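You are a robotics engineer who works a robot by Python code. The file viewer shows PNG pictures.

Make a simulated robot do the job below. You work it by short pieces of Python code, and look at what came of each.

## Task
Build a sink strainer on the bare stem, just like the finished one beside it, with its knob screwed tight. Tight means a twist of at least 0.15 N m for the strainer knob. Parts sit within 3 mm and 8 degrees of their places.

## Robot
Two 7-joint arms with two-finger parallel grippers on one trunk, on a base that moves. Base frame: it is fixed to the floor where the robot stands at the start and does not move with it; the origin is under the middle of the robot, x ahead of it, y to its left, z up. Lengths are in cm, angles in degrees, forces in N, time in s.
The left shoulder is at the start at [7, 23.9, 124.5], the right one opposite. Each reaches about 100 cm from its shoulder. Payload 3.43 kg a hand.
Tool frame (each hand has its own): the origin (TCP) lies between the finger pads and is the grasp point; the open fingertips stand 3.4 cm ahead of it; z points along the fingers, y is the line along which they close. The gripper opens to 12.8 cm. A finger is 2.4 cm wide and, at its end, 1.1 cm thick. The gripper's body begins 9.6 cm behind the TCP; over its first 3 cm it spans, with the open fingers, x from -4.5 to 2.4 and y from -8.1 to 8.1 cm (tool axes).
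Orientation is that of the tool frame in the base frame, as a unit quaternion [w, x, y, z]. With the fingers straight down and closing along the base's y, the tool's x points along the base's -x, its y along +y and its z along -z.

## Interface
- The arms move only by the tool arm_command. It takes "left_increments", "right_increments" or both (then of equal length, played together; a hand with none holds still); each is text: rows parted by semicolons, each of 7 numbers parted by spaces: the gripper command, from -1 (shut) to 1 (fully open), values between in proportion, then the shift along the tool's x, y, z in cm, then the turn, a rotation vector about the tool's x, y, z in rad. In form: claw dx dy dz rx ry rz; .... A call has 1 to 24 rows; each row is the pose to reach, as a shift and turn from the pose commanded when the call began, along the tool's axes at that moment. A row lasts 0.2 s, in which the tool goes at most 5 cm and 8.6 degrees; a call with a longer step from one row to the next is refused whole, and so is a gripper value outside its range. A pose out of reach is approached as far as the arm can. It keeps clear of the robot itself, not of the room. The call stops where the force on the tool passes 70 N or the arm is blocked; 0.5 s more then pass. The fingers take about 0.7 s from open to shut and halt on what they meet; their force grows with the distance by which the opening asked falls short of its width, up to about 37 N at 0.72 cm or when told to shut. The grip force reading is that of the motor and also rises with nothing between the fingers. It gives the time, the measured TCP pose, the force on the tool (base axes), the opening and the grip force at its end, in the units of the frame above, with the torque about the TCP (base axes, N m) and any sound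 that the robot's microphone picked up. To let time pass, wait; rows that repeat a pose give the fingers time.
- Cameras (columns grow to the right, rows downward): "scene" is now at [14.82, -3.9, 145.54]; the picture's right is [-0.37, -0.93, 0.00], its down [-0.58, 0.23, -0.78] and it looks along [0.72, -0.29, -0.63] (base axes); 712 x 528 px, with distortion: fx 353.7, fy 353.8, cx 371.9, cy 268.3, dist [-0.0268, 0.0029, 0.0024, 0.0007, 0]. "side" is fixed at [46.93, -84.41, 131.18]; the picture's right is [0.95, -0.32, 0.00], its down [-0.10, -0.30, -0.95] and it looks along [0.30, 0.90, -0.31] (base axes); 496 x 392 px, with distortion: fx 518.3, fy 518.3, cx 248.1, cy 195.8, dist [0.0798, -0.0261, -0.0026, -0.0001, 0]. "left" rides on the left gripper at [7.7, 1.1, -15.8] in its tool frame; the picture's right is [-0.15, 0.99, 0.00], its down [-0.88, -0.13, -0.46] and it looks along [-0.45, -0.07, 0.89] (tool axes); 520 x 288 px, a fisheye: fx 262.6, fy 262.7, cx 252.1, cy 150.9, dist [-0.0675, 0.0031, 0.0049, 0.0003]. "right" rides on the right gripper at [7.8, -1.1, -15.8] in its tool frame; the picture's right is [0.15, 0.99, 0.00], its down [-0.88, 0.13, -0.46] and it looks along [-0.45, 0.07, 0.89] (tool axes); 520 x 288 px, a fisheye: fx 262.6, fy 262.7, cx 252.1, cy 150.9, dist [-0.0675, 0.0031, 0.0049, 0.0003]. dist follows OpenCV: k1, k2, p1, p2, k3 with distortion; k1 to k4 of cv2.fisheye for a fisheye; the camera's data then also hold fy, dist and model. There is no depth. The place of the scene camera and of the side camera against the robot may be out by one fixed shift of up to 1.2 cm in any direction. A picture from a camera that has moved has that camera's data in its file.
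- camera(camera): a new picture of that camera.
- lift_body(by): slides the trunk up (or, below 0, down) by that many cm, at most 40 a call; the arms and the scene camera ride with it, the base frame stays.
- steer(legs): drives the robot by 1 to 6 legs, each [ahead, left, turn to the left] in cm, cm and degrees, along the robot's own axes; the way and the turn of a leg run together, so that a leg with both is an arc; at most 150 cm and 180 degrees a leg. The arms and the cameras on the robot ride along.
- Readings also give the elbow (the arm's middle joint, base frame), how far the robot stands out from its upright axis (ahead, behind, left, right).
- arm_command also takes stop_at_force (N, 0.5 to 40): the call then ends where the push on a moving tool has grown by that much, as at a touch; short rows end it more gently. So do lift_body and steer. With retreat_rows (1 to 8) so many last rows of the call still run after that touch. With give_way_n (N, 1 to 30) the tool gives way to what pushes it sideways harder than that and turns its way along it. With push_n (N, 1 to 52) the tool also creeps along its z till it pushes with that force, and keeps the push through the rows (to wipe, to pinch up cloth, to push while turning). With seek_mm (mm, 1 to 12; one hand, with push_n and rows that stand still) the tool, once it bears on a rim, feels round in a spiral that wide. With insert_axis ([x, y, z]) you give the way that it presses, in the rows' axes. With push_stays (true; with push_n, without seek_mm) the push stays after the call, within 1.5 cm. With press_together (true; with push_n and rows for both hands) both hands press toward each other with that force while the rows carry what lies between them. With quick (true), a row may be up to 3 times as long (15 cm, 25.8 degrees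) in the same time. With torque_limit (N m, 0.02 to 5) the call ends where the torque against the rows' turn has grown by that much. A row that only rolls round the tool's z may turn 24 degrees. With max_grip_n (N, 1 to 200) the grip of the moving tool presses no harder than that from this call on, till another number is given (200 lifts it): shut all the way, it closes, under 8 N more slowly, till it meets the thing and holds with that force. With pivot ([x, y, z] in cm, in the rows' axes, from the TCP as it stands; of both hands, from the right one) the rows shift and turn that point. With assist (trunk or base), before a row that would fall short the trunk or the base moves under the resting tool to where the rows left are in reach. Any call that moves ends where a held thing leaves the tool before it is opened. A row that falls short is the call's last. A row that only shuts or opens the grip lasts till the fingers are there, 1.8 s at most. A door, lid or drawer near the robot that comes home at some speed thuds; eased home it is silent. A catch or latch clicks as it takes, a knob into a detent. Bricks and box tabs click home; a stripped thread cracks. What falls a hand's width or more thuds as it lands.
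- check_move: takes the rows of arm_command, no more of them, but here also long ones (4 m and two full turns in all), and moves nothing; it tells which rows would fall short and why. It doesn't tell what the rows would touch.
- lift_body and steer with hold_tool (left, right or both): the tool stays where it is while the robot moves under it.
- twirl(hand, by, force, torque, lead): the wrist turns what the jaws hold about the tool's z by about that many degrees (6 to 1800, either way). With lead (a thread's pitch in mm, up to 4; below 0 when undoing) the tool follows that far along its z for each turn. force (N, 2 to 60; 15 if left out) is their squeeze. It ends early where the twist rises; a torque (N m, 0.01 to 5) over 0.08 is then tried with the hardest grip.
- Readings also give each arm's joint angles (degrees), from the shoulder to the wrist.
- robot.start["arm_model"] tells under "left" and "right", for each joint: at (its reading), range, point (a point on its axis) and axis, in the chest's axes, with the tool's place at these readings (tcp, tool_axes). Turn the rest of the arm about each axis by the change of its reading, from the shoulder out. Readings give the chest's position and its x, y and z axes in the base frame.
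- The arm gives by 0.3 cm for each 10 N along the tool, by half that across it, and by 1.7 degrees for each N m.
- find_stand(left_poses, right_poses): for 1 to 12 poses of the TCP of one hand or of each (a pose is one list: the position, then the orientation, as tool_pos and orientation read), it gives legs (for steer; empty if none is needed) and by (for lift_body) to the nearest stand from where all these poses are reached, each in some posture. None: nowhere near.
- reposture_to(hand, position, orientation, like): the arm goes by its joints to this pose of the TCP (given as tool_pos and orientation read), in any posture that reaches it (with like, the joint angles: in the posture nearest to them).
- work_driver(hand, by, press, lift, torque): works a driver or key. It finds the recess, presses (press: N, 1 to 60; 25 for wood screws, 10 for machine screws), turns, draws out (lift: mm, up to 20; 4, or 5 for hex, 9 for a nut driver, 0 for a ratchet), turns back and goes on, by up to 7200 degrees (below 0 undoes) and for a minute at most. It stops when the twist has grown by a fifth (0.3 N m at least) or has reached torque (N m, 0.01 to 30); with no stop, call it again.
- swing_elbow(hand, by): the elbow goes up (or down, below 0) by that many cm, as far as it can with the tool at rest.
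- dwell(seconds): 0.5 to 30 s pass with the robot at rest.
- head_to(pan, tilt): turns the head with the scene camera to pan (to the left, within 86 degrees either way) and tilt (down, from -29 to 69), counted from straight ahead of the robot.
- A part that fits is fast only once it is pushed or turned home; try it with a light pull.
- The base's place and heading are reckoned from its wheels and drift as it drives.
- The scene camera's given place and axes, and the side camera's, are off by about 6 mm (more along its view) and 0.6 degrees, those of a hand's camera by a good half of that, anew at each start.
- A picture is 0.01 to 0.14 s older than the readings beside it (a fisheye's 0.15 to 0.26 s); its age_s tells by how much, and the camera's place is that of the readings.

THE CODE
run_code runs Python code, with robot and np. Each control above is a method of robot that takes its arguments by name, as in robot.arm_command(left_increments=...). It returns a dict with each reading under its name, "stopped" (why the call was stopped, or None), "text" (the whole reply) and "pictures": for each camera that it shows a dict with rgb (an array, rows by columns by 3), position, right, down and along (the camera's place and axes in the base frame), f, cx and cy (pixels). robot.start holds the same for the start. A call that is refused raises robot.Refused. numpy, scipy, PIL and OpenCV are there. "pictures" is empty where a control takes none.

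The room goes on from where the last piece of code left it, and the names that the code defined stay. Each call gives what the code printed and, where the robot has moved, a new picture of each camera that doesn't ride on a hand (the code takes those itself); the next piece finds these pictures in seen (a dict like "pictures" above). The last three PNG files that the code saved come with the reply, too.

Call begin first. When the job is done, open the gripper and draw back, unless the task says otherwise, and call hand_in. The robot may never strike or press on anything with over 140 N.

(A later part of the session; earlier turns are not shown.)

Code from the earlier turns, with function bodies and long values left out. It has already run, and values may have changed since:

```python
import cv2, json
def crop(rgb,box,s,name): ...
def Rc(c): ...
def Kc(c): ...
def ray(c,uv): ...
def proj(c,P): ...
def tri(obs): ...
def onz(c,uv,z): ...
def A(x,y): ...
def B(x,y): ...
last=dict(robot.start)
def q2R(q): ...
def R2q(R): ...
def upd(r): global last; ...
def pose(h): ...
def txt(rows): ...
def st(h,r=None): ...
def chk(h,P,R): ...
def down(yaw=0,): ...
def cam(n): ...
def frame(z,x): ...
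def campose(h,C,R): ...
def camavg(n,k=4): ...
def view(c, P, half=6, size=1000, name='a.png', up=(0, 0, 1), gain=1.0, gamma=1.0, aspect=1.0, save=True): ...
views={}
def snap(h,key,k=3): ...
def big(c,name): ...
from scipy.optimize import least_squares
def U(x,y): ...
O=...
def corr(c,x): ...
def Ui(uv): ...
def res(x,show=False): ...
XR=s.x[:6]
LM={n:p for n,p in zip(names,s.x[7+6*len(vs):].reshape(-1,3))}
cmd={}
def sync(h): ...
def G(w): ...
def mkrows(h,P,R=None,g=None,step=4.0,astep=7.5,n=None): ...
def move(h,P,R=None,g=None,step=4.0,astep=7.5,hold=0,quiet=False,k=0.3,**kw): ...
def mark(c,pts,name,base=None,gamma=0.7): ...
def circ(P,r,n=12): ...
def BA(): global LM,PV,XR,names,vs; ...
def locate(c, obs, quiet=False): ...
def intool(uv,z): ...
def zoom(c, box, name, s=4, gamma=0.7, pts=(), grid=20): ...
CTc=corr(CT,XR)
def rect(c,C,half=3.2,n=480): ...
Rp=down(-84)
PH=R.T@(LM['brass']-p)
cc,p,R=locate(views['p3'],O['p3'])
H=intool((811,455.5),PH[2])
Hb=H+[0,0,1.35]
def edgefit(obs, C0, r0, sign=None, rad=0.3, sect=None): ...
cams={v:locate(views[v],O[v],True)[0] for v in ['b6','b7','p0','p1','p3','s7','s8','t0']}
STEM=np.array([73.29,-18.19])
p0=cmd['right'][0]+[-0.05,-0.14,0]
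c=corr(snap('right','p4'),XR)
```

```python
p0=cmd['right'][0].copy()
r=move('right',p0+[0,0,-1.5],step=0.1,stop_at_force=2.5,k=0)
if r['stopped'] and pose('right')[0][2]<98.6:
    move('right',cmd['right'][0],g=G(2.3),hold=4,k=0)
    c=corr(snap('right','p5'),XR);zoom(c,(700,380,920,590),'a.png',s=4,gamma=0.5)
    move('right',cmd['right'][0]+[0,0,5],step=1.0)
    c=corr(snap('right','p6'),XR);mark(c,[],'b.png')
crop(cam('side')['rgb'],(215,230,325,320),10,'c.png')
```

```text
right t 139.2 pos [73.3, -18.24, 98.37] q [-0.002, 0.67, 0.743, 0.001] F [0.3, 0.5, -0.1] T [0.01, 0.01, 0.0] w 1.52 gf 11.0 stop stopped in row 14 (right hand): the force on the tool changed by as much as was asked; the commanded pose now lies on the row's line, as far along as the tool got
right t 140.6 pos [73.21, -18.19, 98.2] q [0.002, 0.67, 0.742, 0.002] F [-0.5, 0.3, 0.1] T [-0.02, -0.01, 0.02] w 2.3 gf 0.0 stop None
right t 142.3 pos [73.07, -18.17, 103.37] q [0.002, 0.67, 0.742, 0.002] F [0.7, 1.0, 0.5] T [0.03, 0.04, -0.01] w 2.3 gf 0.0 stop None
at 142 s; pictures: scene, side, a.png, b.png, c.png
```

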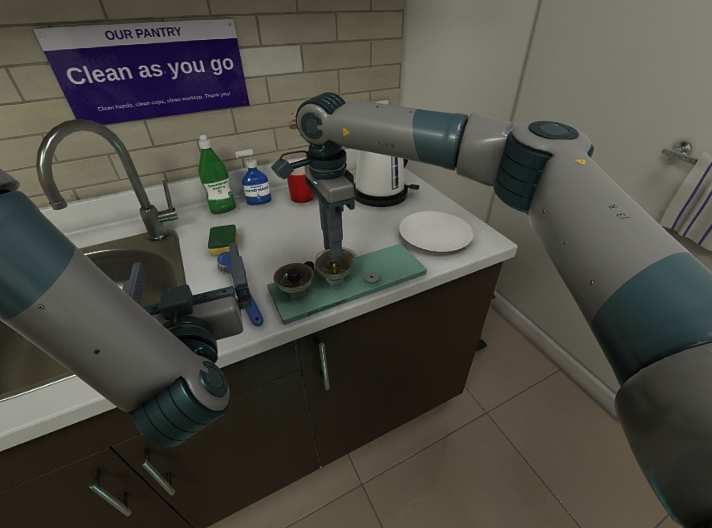

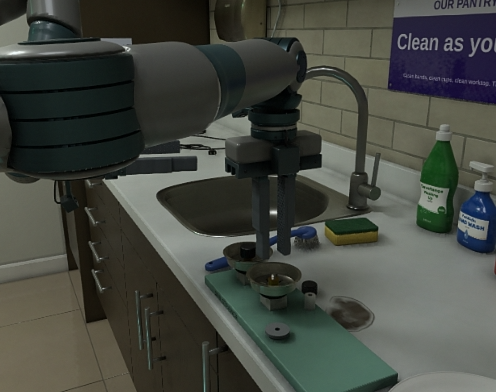

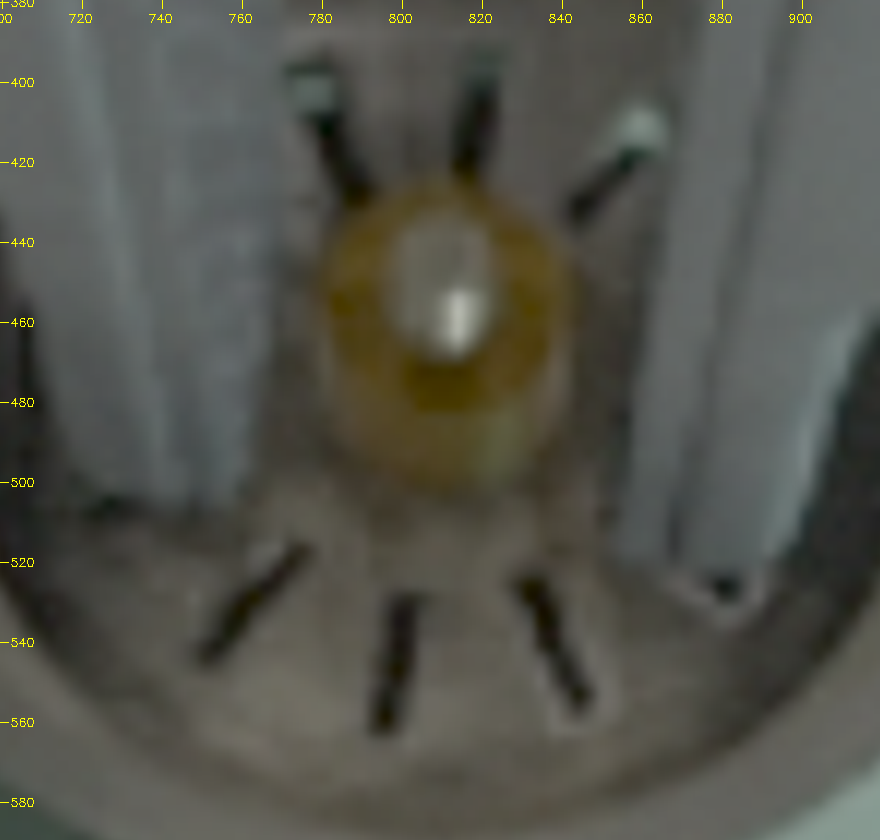

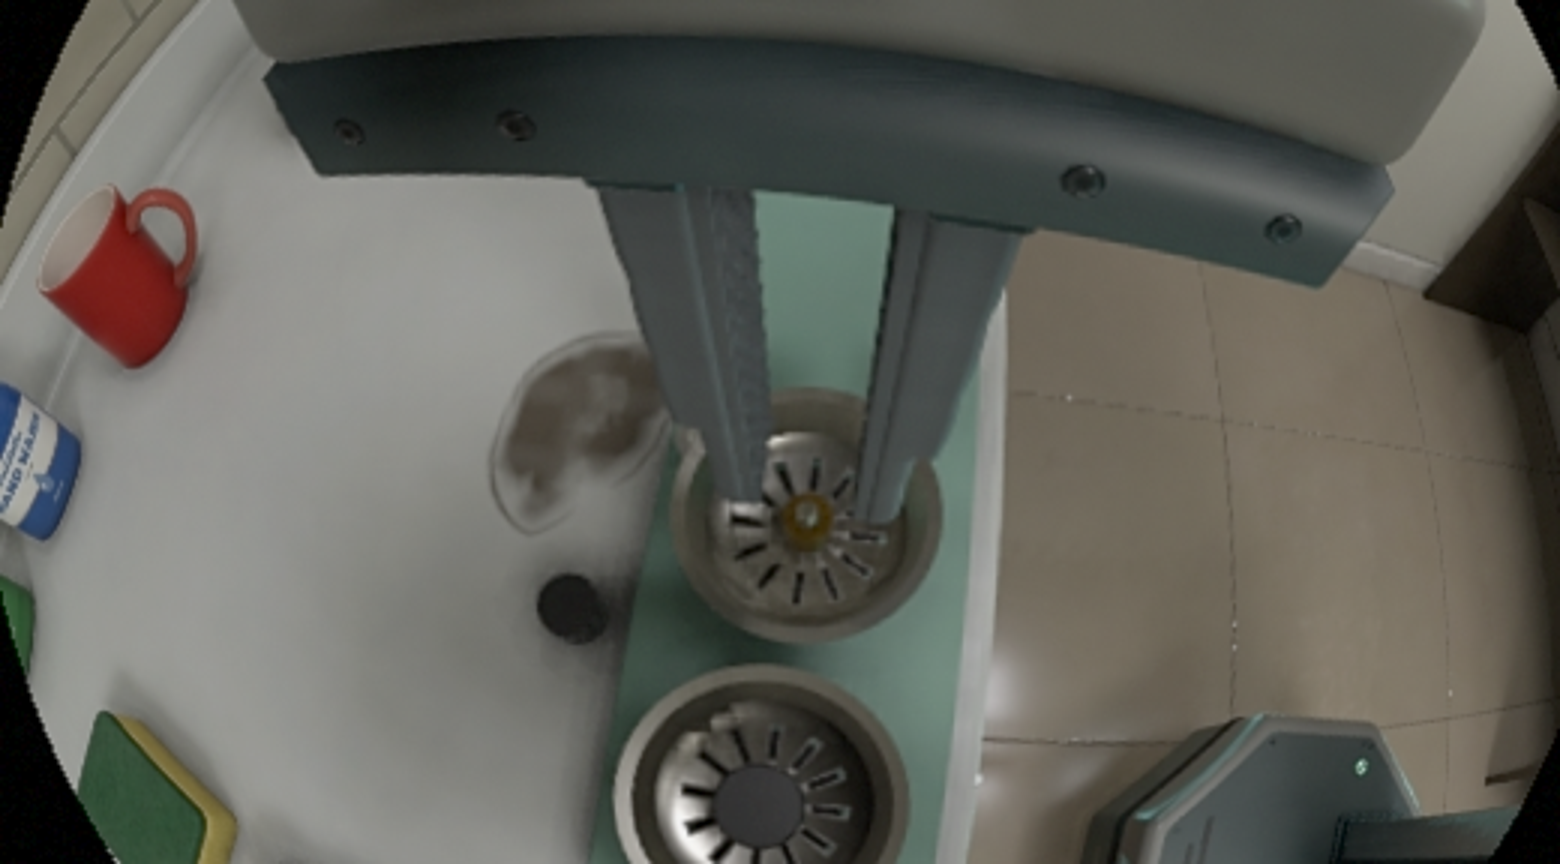

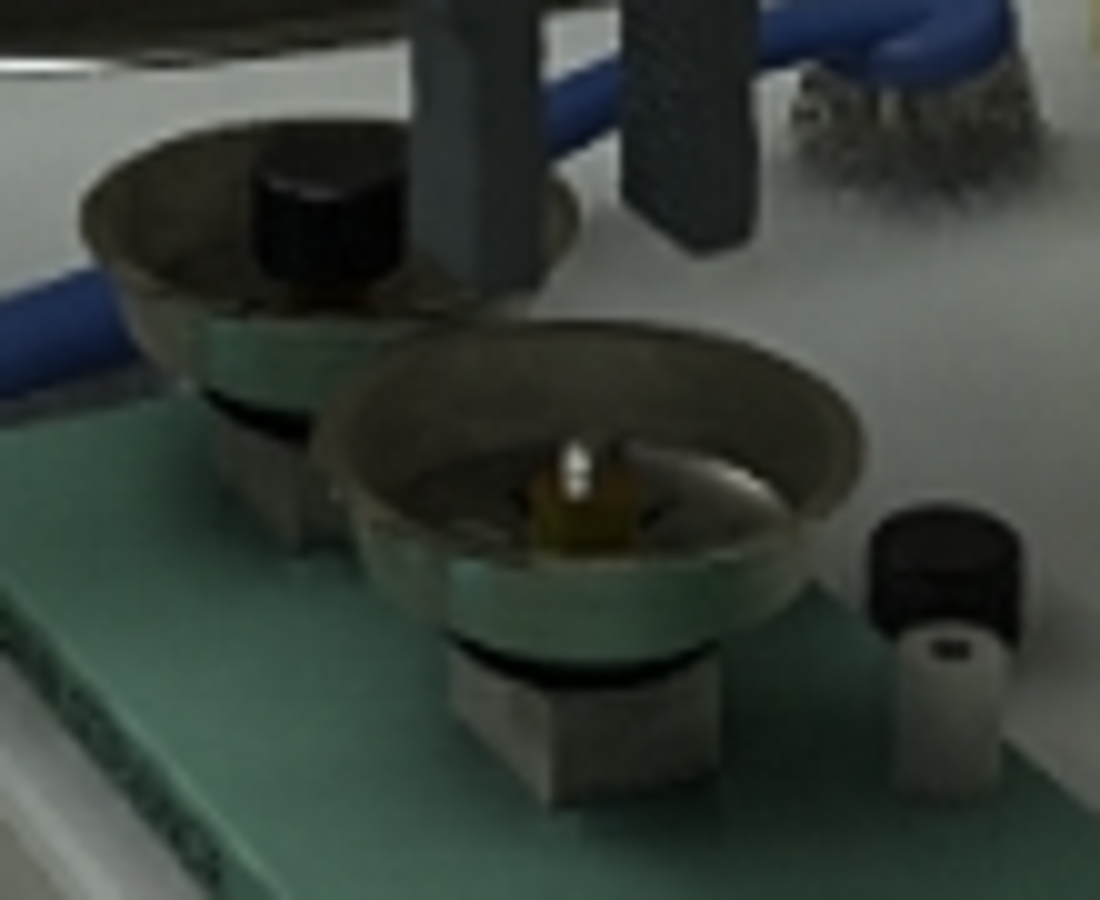

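```python
move('right',[81.2,-14.1,103],down(-174),g=G(3.5),step=2,hold=1)
move('right',[81.35,-14.05,96.0],down(-174),step=1.2,hold=1)
c=corr(snap('right','n0'),XR);mark(c,[],'a.png');zoom(c,(700,380,920,590),'b.png',s=4,gamma=0.5,pts=circ(LM['knob2'],1.25))
```

```text
right t 145.5 pos [81.18, -14.11, 102.85] q [0.001, 0.999, 0.054, 0.001] F [0.1, -0.1, -0.1] T [0.05, 0.02, -0.03] w 3.54 gf 0.0 stop None
right t 147.3 pos [81.4, -14.02, 96.02] q [0.001, 0.999, 0.054, 0.001] F [0.5, -0.4, -1.4] T [-0.01, 0.03, 0.0] w 3.54 gf 0.0 stop None
at 147 s; pictures: scene, side, a.png, b.png
```

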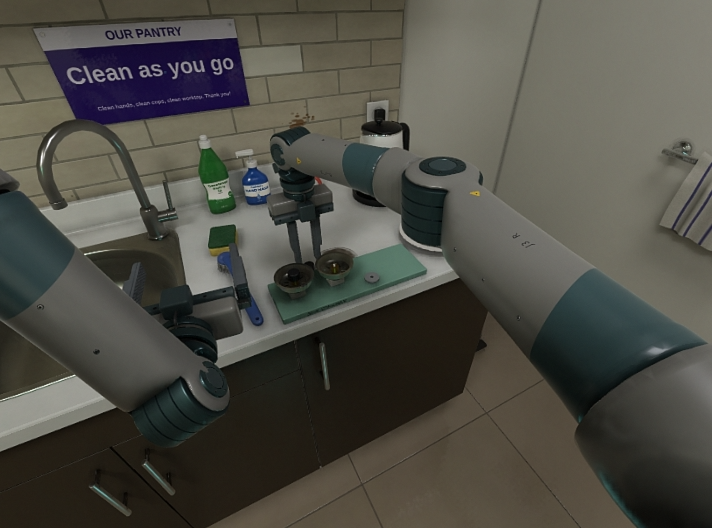

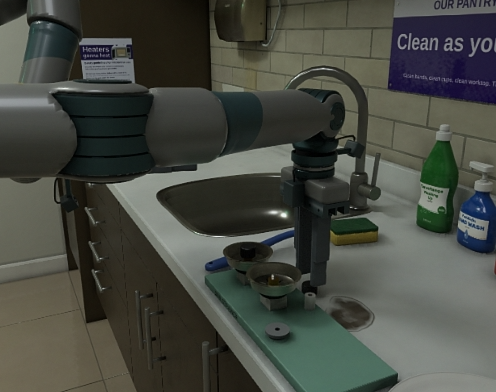

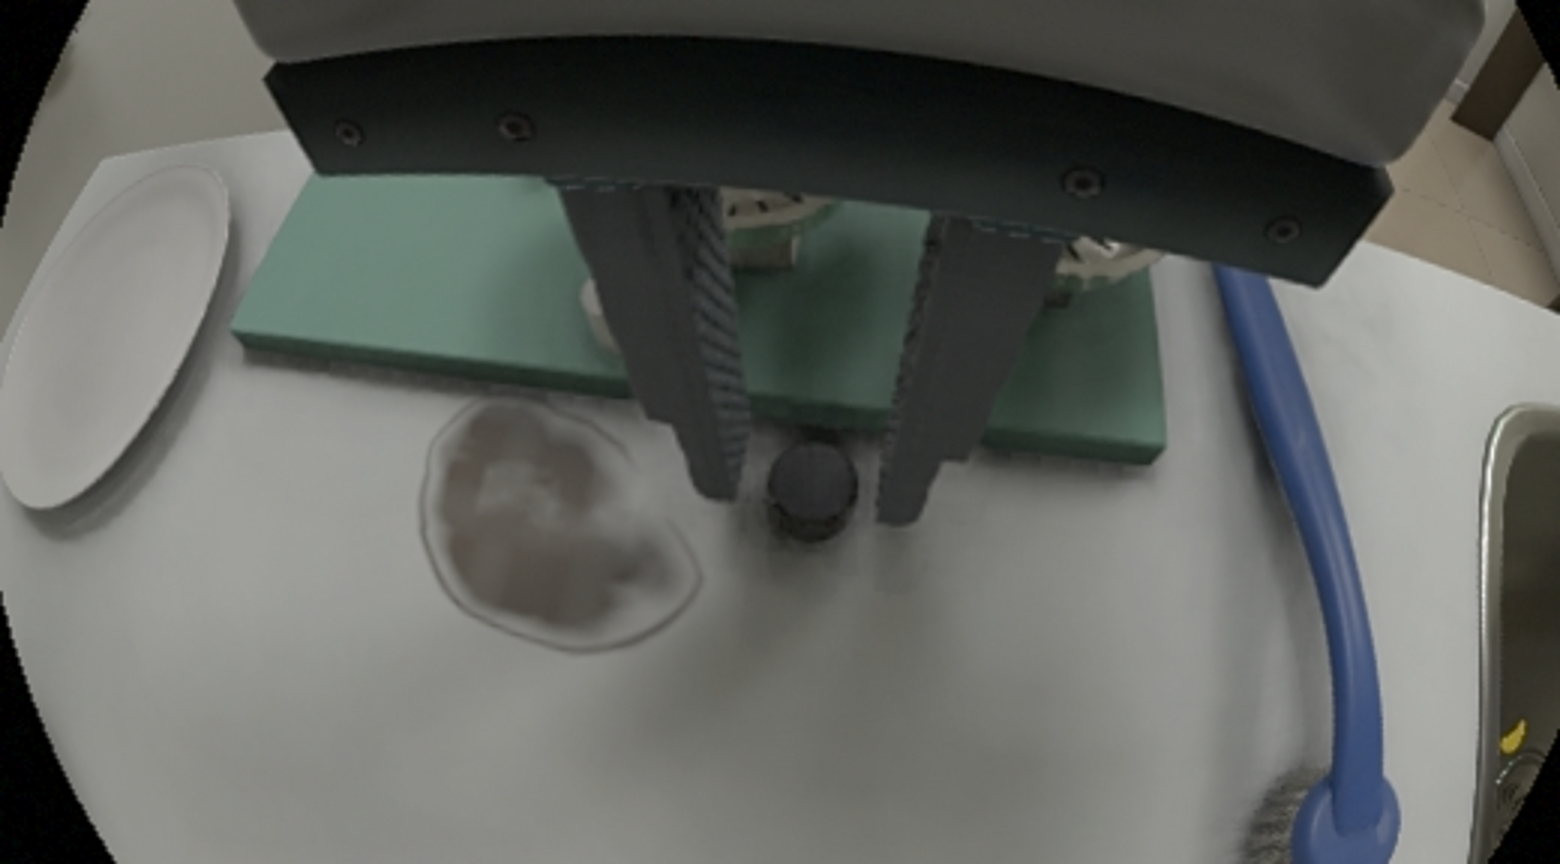

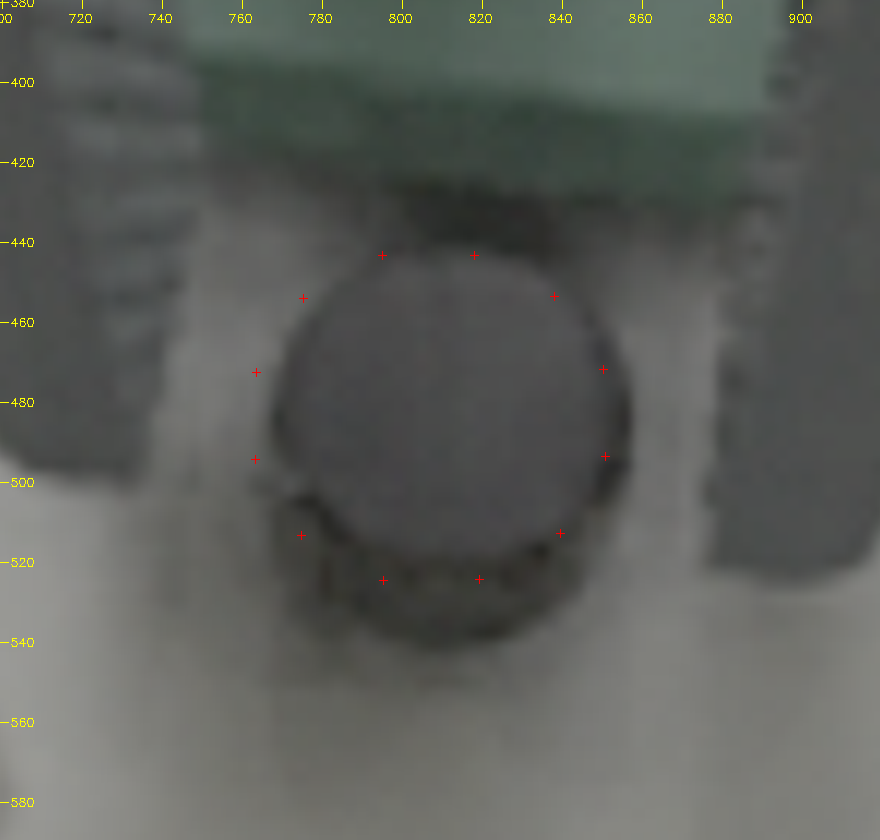

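```python
H=intool((812.5,480),4.8);print(H)
p0,R0=cmd['right'];d=R0@np.r_[H[:2],0];print(d)
r=move('right',np.r_[p0[:2]+d[:2],93.65],step=0.4,stop_at_force=3,k=0)
c=corr(snap('right','n1'),XR);zoom(c,(700,360,920,570),'a.png',s=4,gamma=0.5)
print([Ui(proj(CTc,[0,0,z])[0]).round(1) for z in (2.2,2.3,2.4,2.5)])
```

```text
[-0.30230274  0.00902316  4.8       ]
[-2.99663353e-01 -4.08681990e-02 -1.65777986e-04]
right t 149.2 pos [81.15, -14.03, 93.58] q [0.002, 0.998, 0.055, 0.001] F [-0.4, -0.5, -0.3] T [0.03, 0.02, -0.06] w 3.54 gf 0.0 stop None
[array([812.2, 452.2]), array([812.1, 453.9]), array([812.1, 455.5]), array([812.1, 457.1])]
at 149 s; pictures: scene, side, a.png
```

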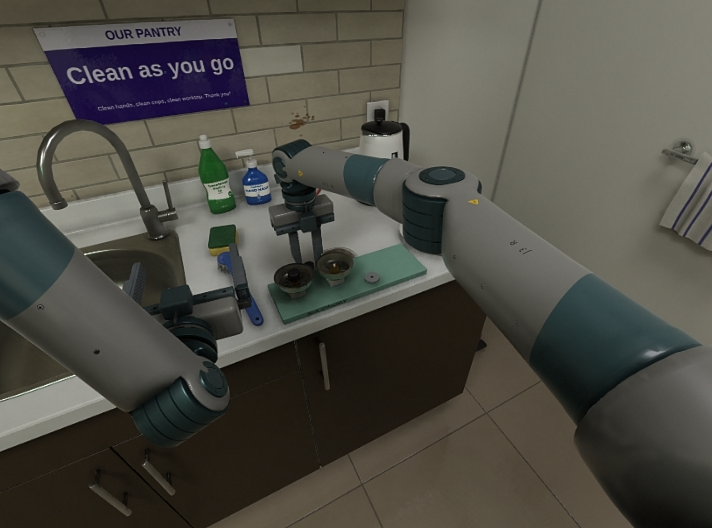

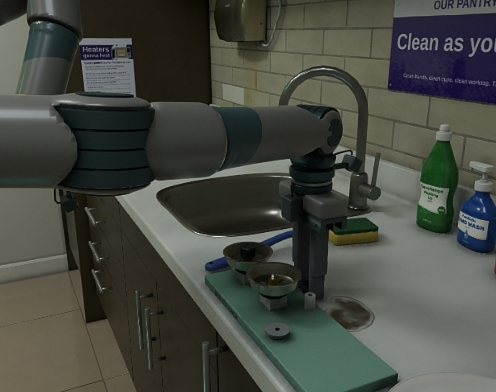

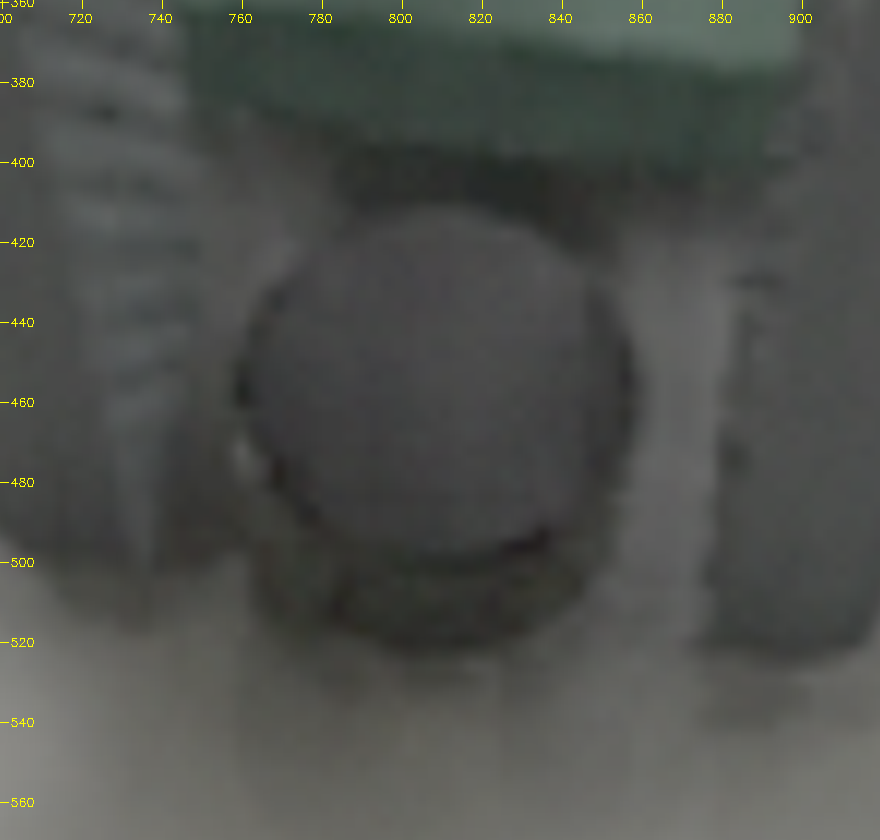

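```python
print([(z,Ui(proj(CTc,[1.25,0,z])[0]).round(1)) for z in (3.6,3.8,4.0,4.2)])
move('right',cmd['right'][0],g=-1,hold=4,max_grip_n=15,k=0)
c=corr(snap('right','n2'),XR);zoom(c,(700,360,920,570),'a.png',s=4,gamma=0.5)
move('right',cmd['right'][0]+[0,0,3],step=0.8,k=0)
move('right',cmd['right'][0]+[0,0,6.5],step=1.5)
move('right',[76,-18,103.2],down(-84),step=2,hold=1)
move('right',[73.28,-18.19,103],Rp,step=1.5,hold=1)
move('right',[73.28,-18.19,101.3],Rp,step=0.6,hold=1)
c=corr(snap('right','n3'),XR);mark(c,[],'b.png')
crop(cam('side')['rgb'],(215,230,325,320),10,'c.png')
print(last['text'])
```

```text
[(3.6, array([804.7, 518.4])), (3.8, array([804.7, 520.9])), (4.0, array([804.7, 523.4])), (4.2, array([804.7, 525.8]))]
right t 151.8 pos [80.99, -14.06, 93.68] q [0.002, 0.999, 0.054, -0.001] F [0.5, 0.5, 1.2] T [0.03, 0.01, 0.01] w 2.4 gf 14.5 stop None
right t 153.0 pos [80.89, -14.08, 96.65] q [0.001, 0.999, 0.054, -0.001] F [0.7, -0.2, -1.0] T [-0.01, 0.02, 0.0] w 2.4 gf 14.5 stop None
right t 154.4 pos [81.09, -13.99, 103.14] q [0.001, 0.999, 0.054, -0.001] F [-0.5, 0.1, -0.2] T [0.03, -0.02, -0.01] w 2.4 gf 14.4 stop None
right t 157.4 pos [75.74, -18.07, 103.16] q [-0.001, 0.671, 0.742, -0.001] F [0.8, -0.3, 0.1] T [0.02, 0.02, 0.02] w 2.4 gf 14.7 stop None
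right t 159.1 pos [73.29, -18.02, 103.04] q [-0.001, 0.667, 0.745, -0.002] F [-0.2, -0.4, 0.4] T [0.0, 0.02, -0.04] w 2.4 gf 14.5 stop None
right t 160.1 pos [73.25, -18.17, 101.35] q [-0.001, 0.669, 0.743, -0.001] F [-0.4, 0.4, 0.5] T [-0.01, 0.04, 0.01] w 2.4 gf 14.8 stop None
time: 160.1
left_tool_pos: [62.91, 7.24, 110.28]
left_orientation: [0.689, -0.002, 0.725, 0.002]
left_force: [-0.6, -0.9, 0.1]
left_torque: [0.0, -0.02, 0.01]
left_grip_width: 12.79
left_gripper_force: 0.1
left_joint angles: [117.8, 0.7, -145.9, 132.3, -163.1, 105.6, -25.9]
left_elbow: [45.97, 22.23, 140.93]
right_tool_pos: [73.25, -18.17, 101.35]
right_orientation: [-0.001, 0.669, 0.743, -0.001]
right_force: [-0.4, 0.4, 0.5]
right_torque: [-0.01, 0.04, 0.01]
right_grip_width: 2.4
right_gripper_force: 14.8
right_joint angles: [92.0, 26.0, -90.4, 71.6, -88.6, 91.1, -50.5]
right_elbow: [46.89, -39.67, 124.5]
right joints allow a turn about the tool's z of: [220.0, -120.0]
trunk travel left (down, up): [-71.2, 22.8]
robot x, y, heading: [-0.12, 0.12, 0.1]
stands out: [80.1, 29.9, 31.0, 47.3]
chest position: [0.58, -0.1, 123.19]
chest axes: [[1.0, 0.0, -0.0048], [0.0, 1.0, 0.0007], [0.0048, -0.0007, 1.0]]
head pan, tilt: [-21.9, 38.7]
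at 160 s; pictures: scene, side, a.png, b.png, c.png
```

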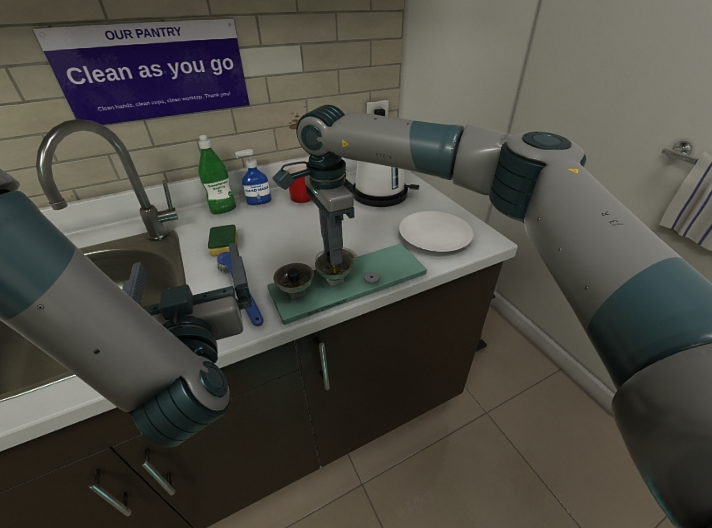

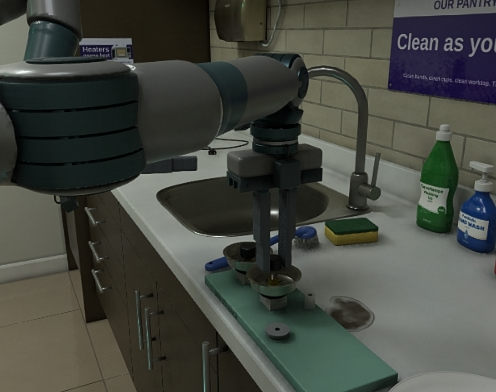

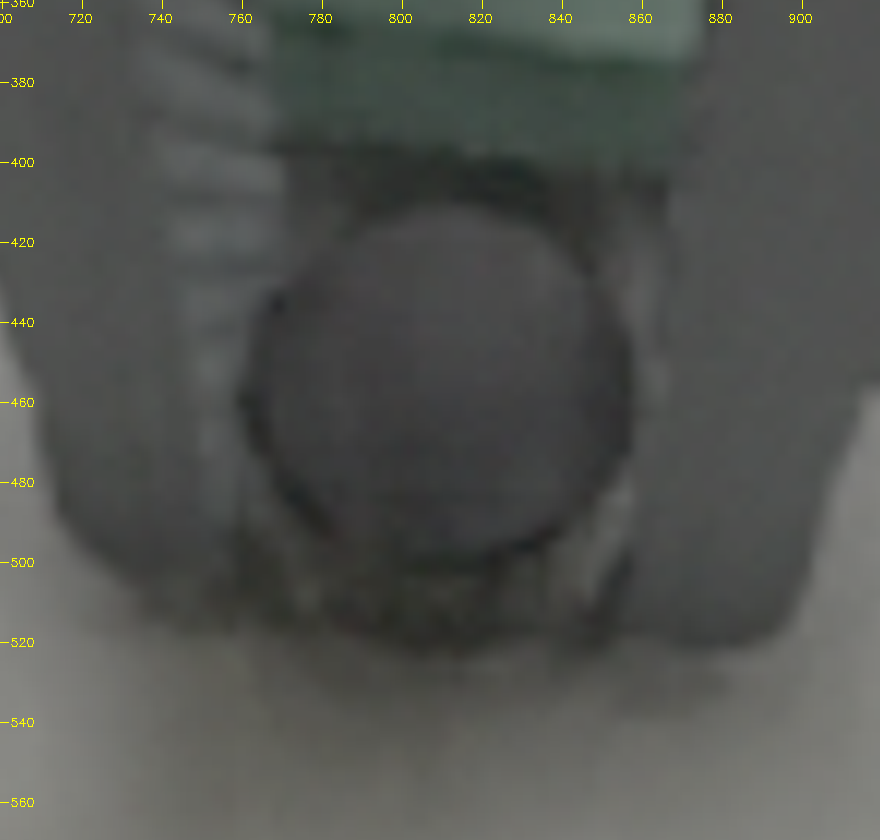

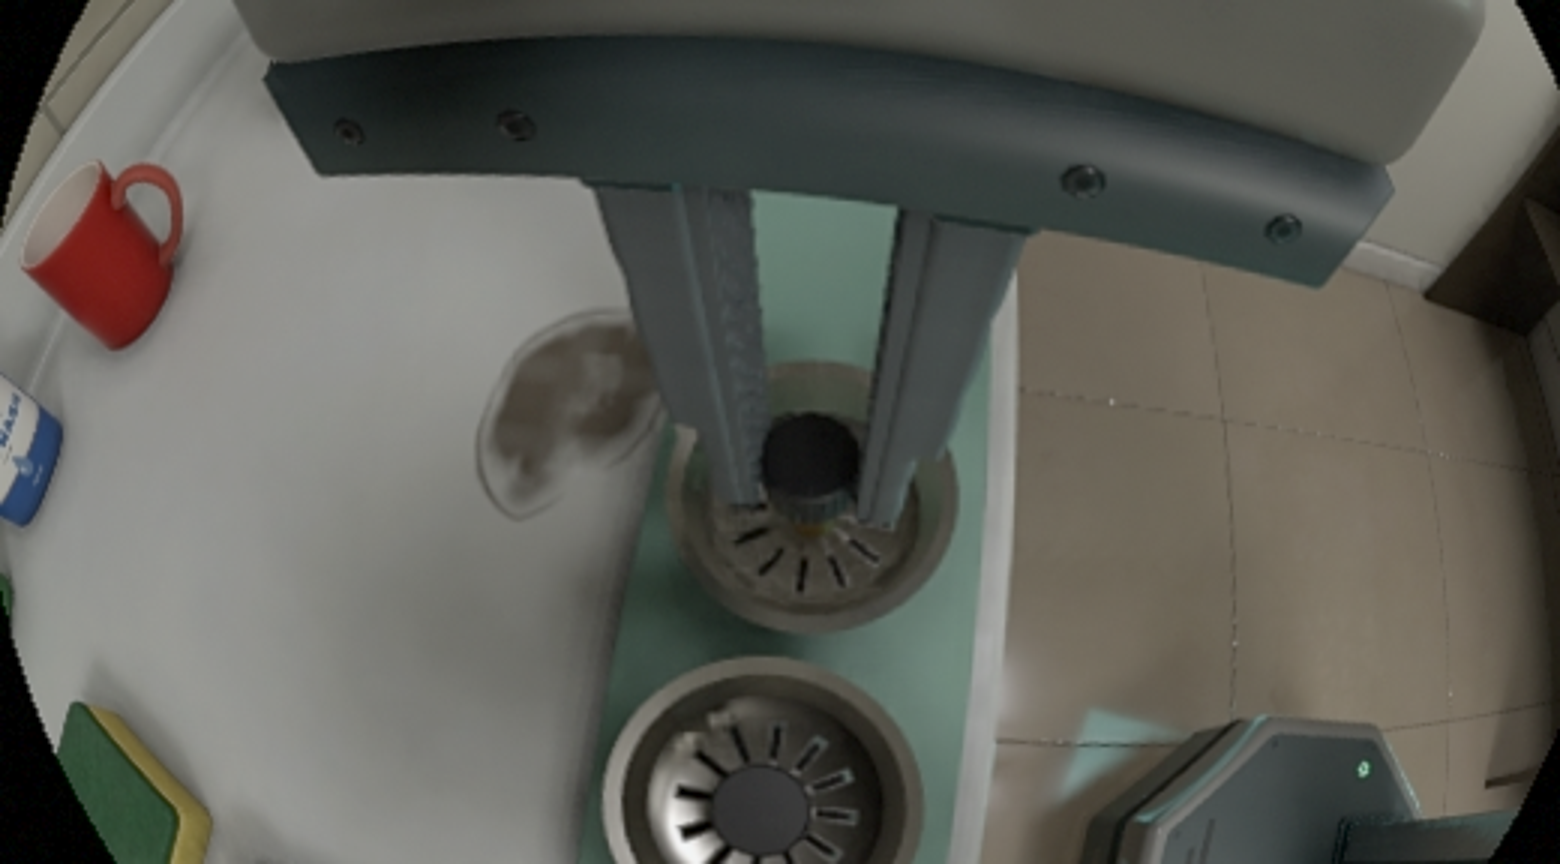

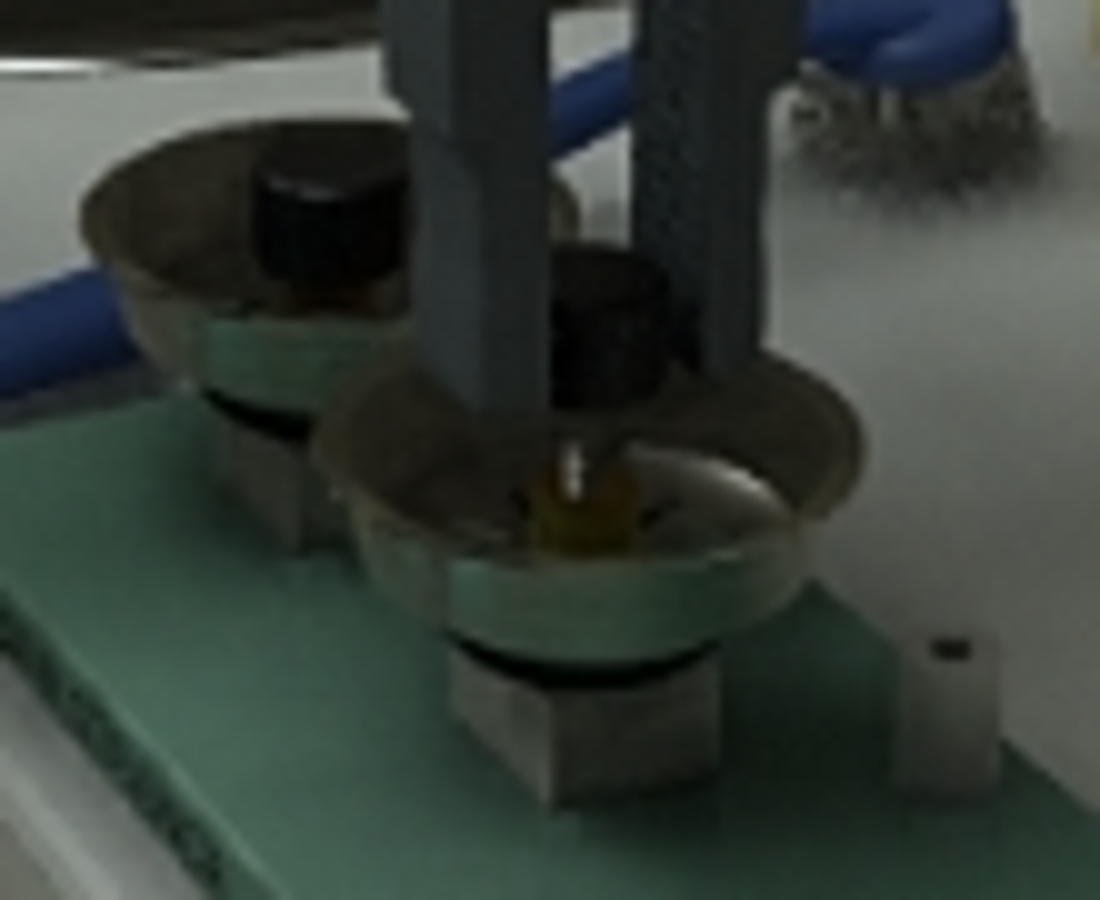

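```python
def rimfit(c,C0,r0=4.125,z=96.57,angs=range(0,360,4),rad=0.3):
    g=c['rgb'].astype(np.float32);pts=[]
    for a in angs:
        rr=np.linspace(r0-rad,r0+rad,41);P=np.r_[C0[:2],z]+rr[:,None]*[np.cos(np.radians(a)),np.sin(np.radians(a)),0]
        uv=proj(c,P).astype(np.float32);v=cv2.remap(g,uv[:,0:1],uv[:,1:2],cv2.INTER_CUBIC)[:,0]
        gr=np.linalg.norm(v[6:]-v[:-6],axis=1);i=gr.argmax()
        if 0<i<len(gr)-1 and gr[i]>10 and 2<uv[i+3][1]<285: pts.append(P[i+3][:2])
    pts=np.array(pts)
    s=least_squares(lambda x:np.linalg.norm(pts-x[:2],axis=1)-x[2],[*C0[:2],r0],loss='cauchy',f_scale=0.02)
    return s.x.round(3),len(pts),int((np.abs(s.fun)<0.04).sum())
O['n3']=dict(fk=(761,810))
for v,ob in [('n3',O['n3']),('p3',O['p3'])]:
    cc,p,R=locate(views[v],ob);print(v,rimfit(cc,STEM),rimfit(cc,[72.31,-9.31]))
cc,p,R=locate(views['n3'],O['n3'])
H=intool((810,454.5),2.3);print(H,p+R@(H+[0,0,1.65]))
for v in ['p4','p5']:
    c=corr(views[v],XR);R_=Rc(c).T@Rc(CTc);p_=c['position']-R_@CTc['position']
    print(v,'rim',rimfit(c,STEM),'model',rimfit(c,[72.31,-9.31]),'sleeve',(p_+R_@intool((811,455),2.55)).round(3))
zoom(cc,(640,340,980,660),'a.png',s=3,gamma=0.5)
```

```text
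fit rms px 0.02 tool in map [ 73.32 -18.11 101.32] reading [ 73.25 -18.17 101.35] z axis [-0.0043 -0.0019 -1.0001] tips centre [ 73.31 -18.11  97.92]
n3 (array([ 73.299, -18.18 ,   4.084]), 50, 39) (array([72.337, -9.335,  4.094]), 55, 55)
fit rms px 0.13 tool in map [ 73.29 -17.98 101.31] reading [ 73.31 -18.08 101.23] z axis [ 2.8000e-03  7.0000e-04 -1.0001e+00] tips centre [ 73.3  -17.97  97.91]
p3 (array([ 73.313, -18.143,   4.121]), 57, 52) (array([72.306, -9.294,  4.124]), 54, 54)
fit rms px 0.02 tool in map [ 73.32 -18.11 101.32] reading [ 73.25 -18.17 101.35] z axis [-0.0043 -0.0019 -1.0001] tips centre [ 73.31 -18.11  97.92]
[0.02425048 0.04991268 2.3       ] [ 73.35138969 -18.08511367  97.36779262]
p4 rim (array([ 73.196, -18.153,   4.102]), 59, 50) model (array([72.22 , -9.288,  4.114]), 52, 52) sleeve [ 73.161 -18.202  96.699]
p5 rim (array([ 73.242, -18.267,   4.146]), 61, 47) model (array([72.238, -9.293,  4.151]), 52, 52) sleeve [ 73.156 -18.237  95.867]
at 160 s; pictures: a.png
```

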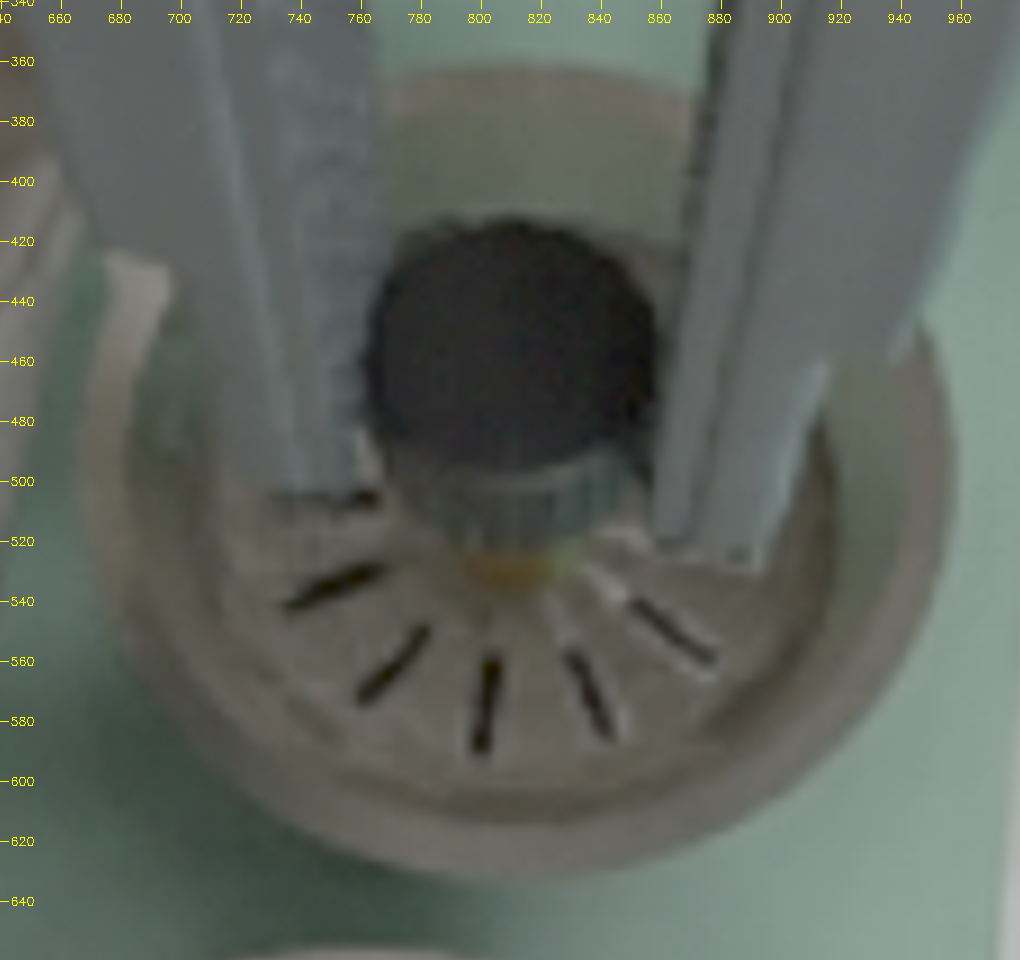

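```python
p0=cmd['right'][0]+[-0.06,-0.12,0]
r=move('right',p0+[0,0,-0.4],k=0,hold=1)
r=move('right',p0+[0,0,-1.9],step=0.08,stop_at_force=2.5,k=0)
print(p0)
c=corr(snap('right','n4'),XR);zoom(c,(640,340,980,660),'a.png',s=3,gamma=0.5)
R_=Rc(c).T@Rc(CTc);p_=c['position']-R_@CTc['position']
print('rim',rimfit(c,STEM),'model',rimfit(c,[72.31,-9.31]),'knob',(p_+R_@(H+[0,0,1.65])).round(3))
crop(cam('side')['rgb'],(215,230,325,320),10,'c.png')
```

```text
right t 163.3 pos [73.34, -18.31, 100.86] q [-0.001, 0.669, 0.743, -0.001] F [0.1, -0.4, 0.2] T [0.0, 0.01, 0.0] w 2.4 gf 14.6 stop None
right t 166.5 pos [73.15, -18.16, 99.99] q [-0.002, 0.668, 0.744, -0.002] F [-0.5, 0.7, 0.9] T [0.03, -0.01, 0.0] w 2.4 gf 14.5 stop stopped in row 14 (right hand): the force on the tool changed by as much as was asked; the commanded pose now lies on the row's line, as far along as the tool got
[ 73.211 -18.304 101.315]
rim (array([ 73.212, -18.324,   4.134]), 55, 43) model (array([72.225, -9.41 ,  4.144]), 49, 49) knob [ 73.189 -18.361  96.102]
at 167 s; pictures: scene, side, a.png, c.png
```

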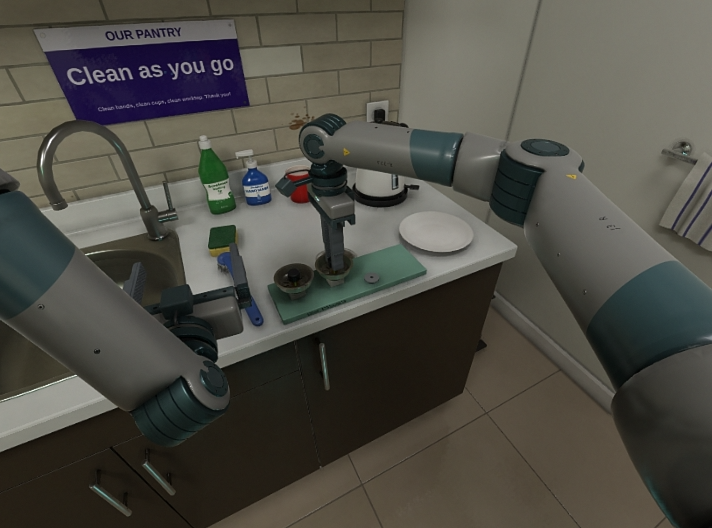

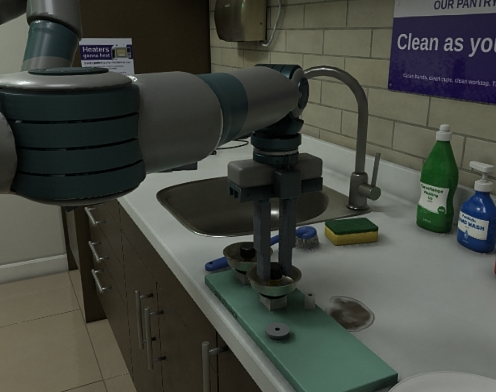

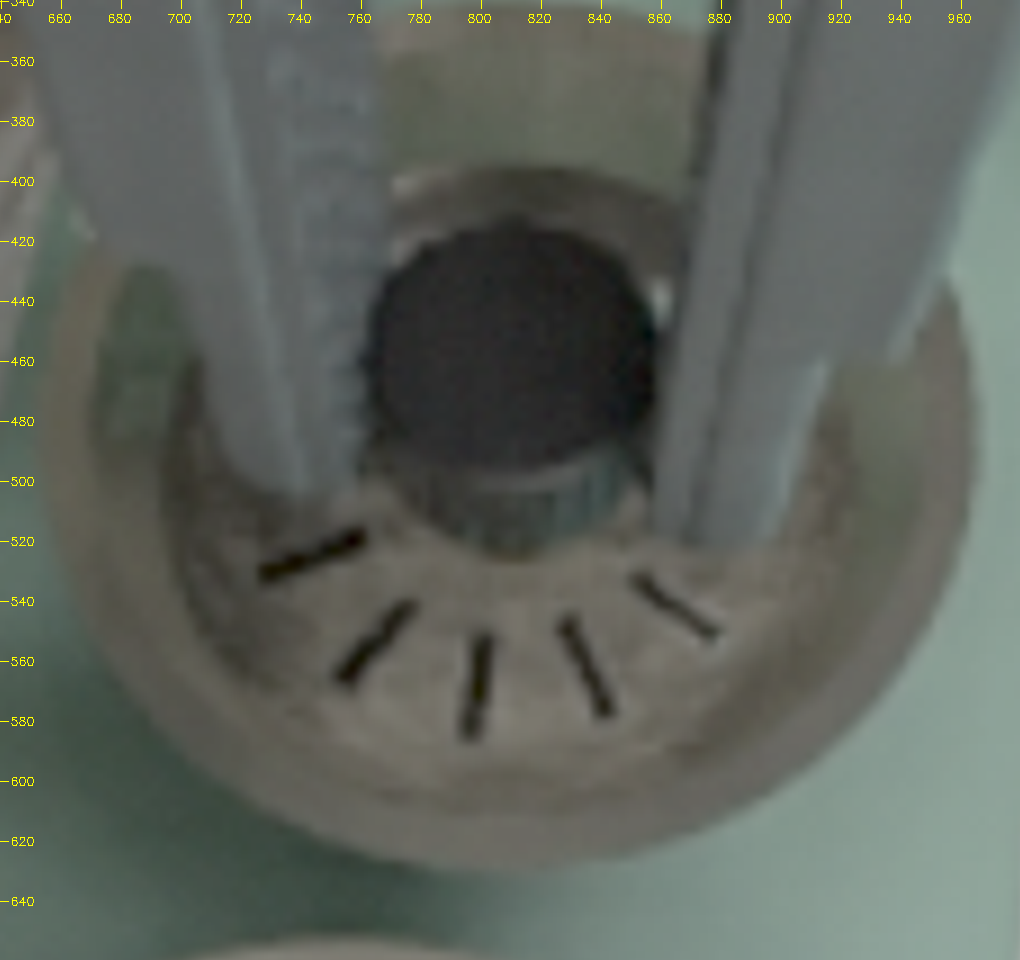

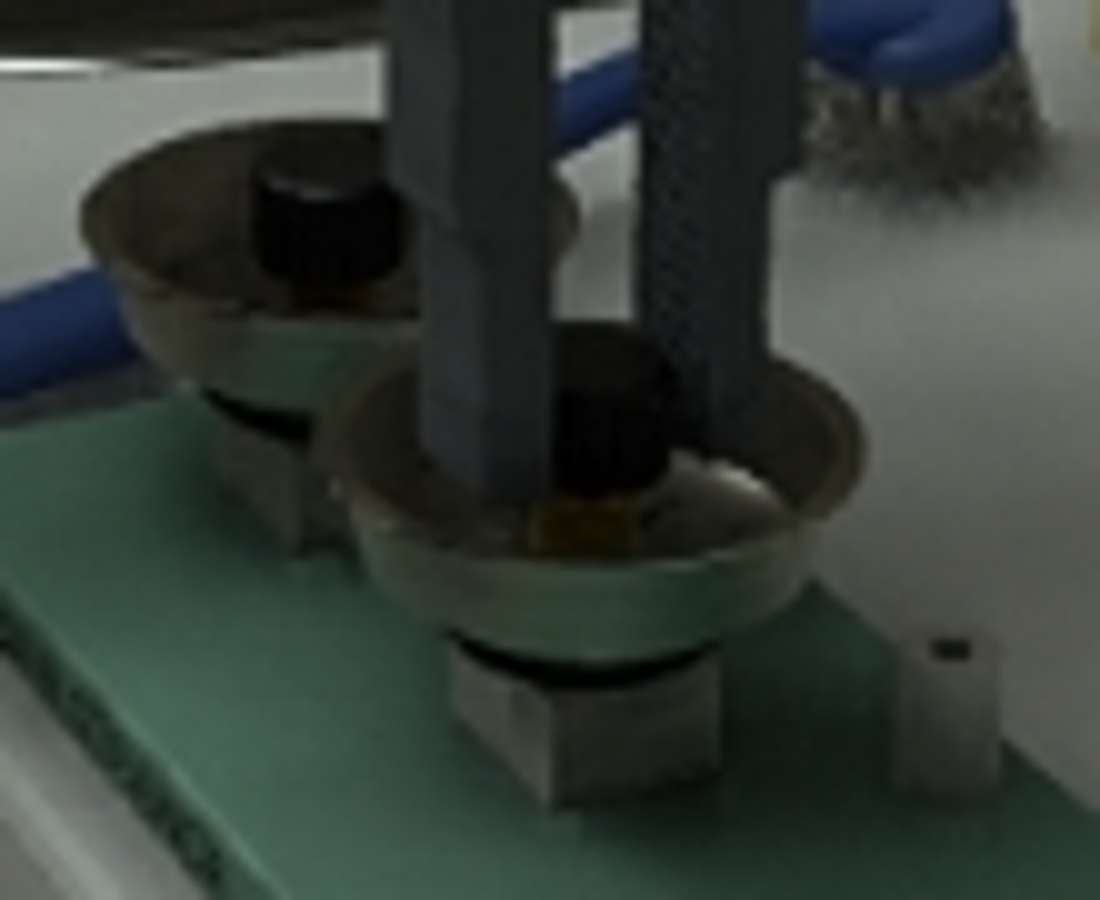

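```python
def roll(deg,per=10,g=-1,dz=0,hold=0,**kw):
    n=int(np.ceil(abs(deg)/per));rows=[[g,0,0,dz*i/n,0,0,np.radians(deg)*i/n] for i in range(1,n+1)];rows+=[rows[-1]]*hold
    r=upd(robot.arm_command(right_increments=txt(rows),**kw));sync('right');st('right',r)
    extra=[l for l in r['text'].split('\n') if not l.startswith(('left_','right_','trunk','robot x','stands','chest','head','time'))];print(extra)
    return r
r=roll(-100,per=10,push_n=3,hold=2)
r=roll(150,per=8,push_n=4,torque_limit=0.12,hold=2)
c=corr(snap('right','n5'),XR);zoom(c,(640,340,980,660),'a.png',s=3,gamma=0.5)
```

```text
right t 169.1 pos [73.23, -18.25, 99.71] q [-0.001, -0.138, 0.99, 0.0] F [-0.9, 2.9, 1.8] T [0.1, -0.01, -0.08] w 2.43 gf 14.9 stop None
["right joints allow a turn about the tool's z of: [320.0, -20.0]"]
right t 173.7 pos [73.19, -18.24, 99.66] q [-0.002, 0.92, 0.392, 0.002] F [0.1, 1.4, 4.0] T [0.11, 0.08, 0.02] w 2.44 gf 14.8 stop None
["right joints allow a turn about the tool's z of: [170.0, -170.0]"]
at 174 s; pictures: scene, side, a.png
```

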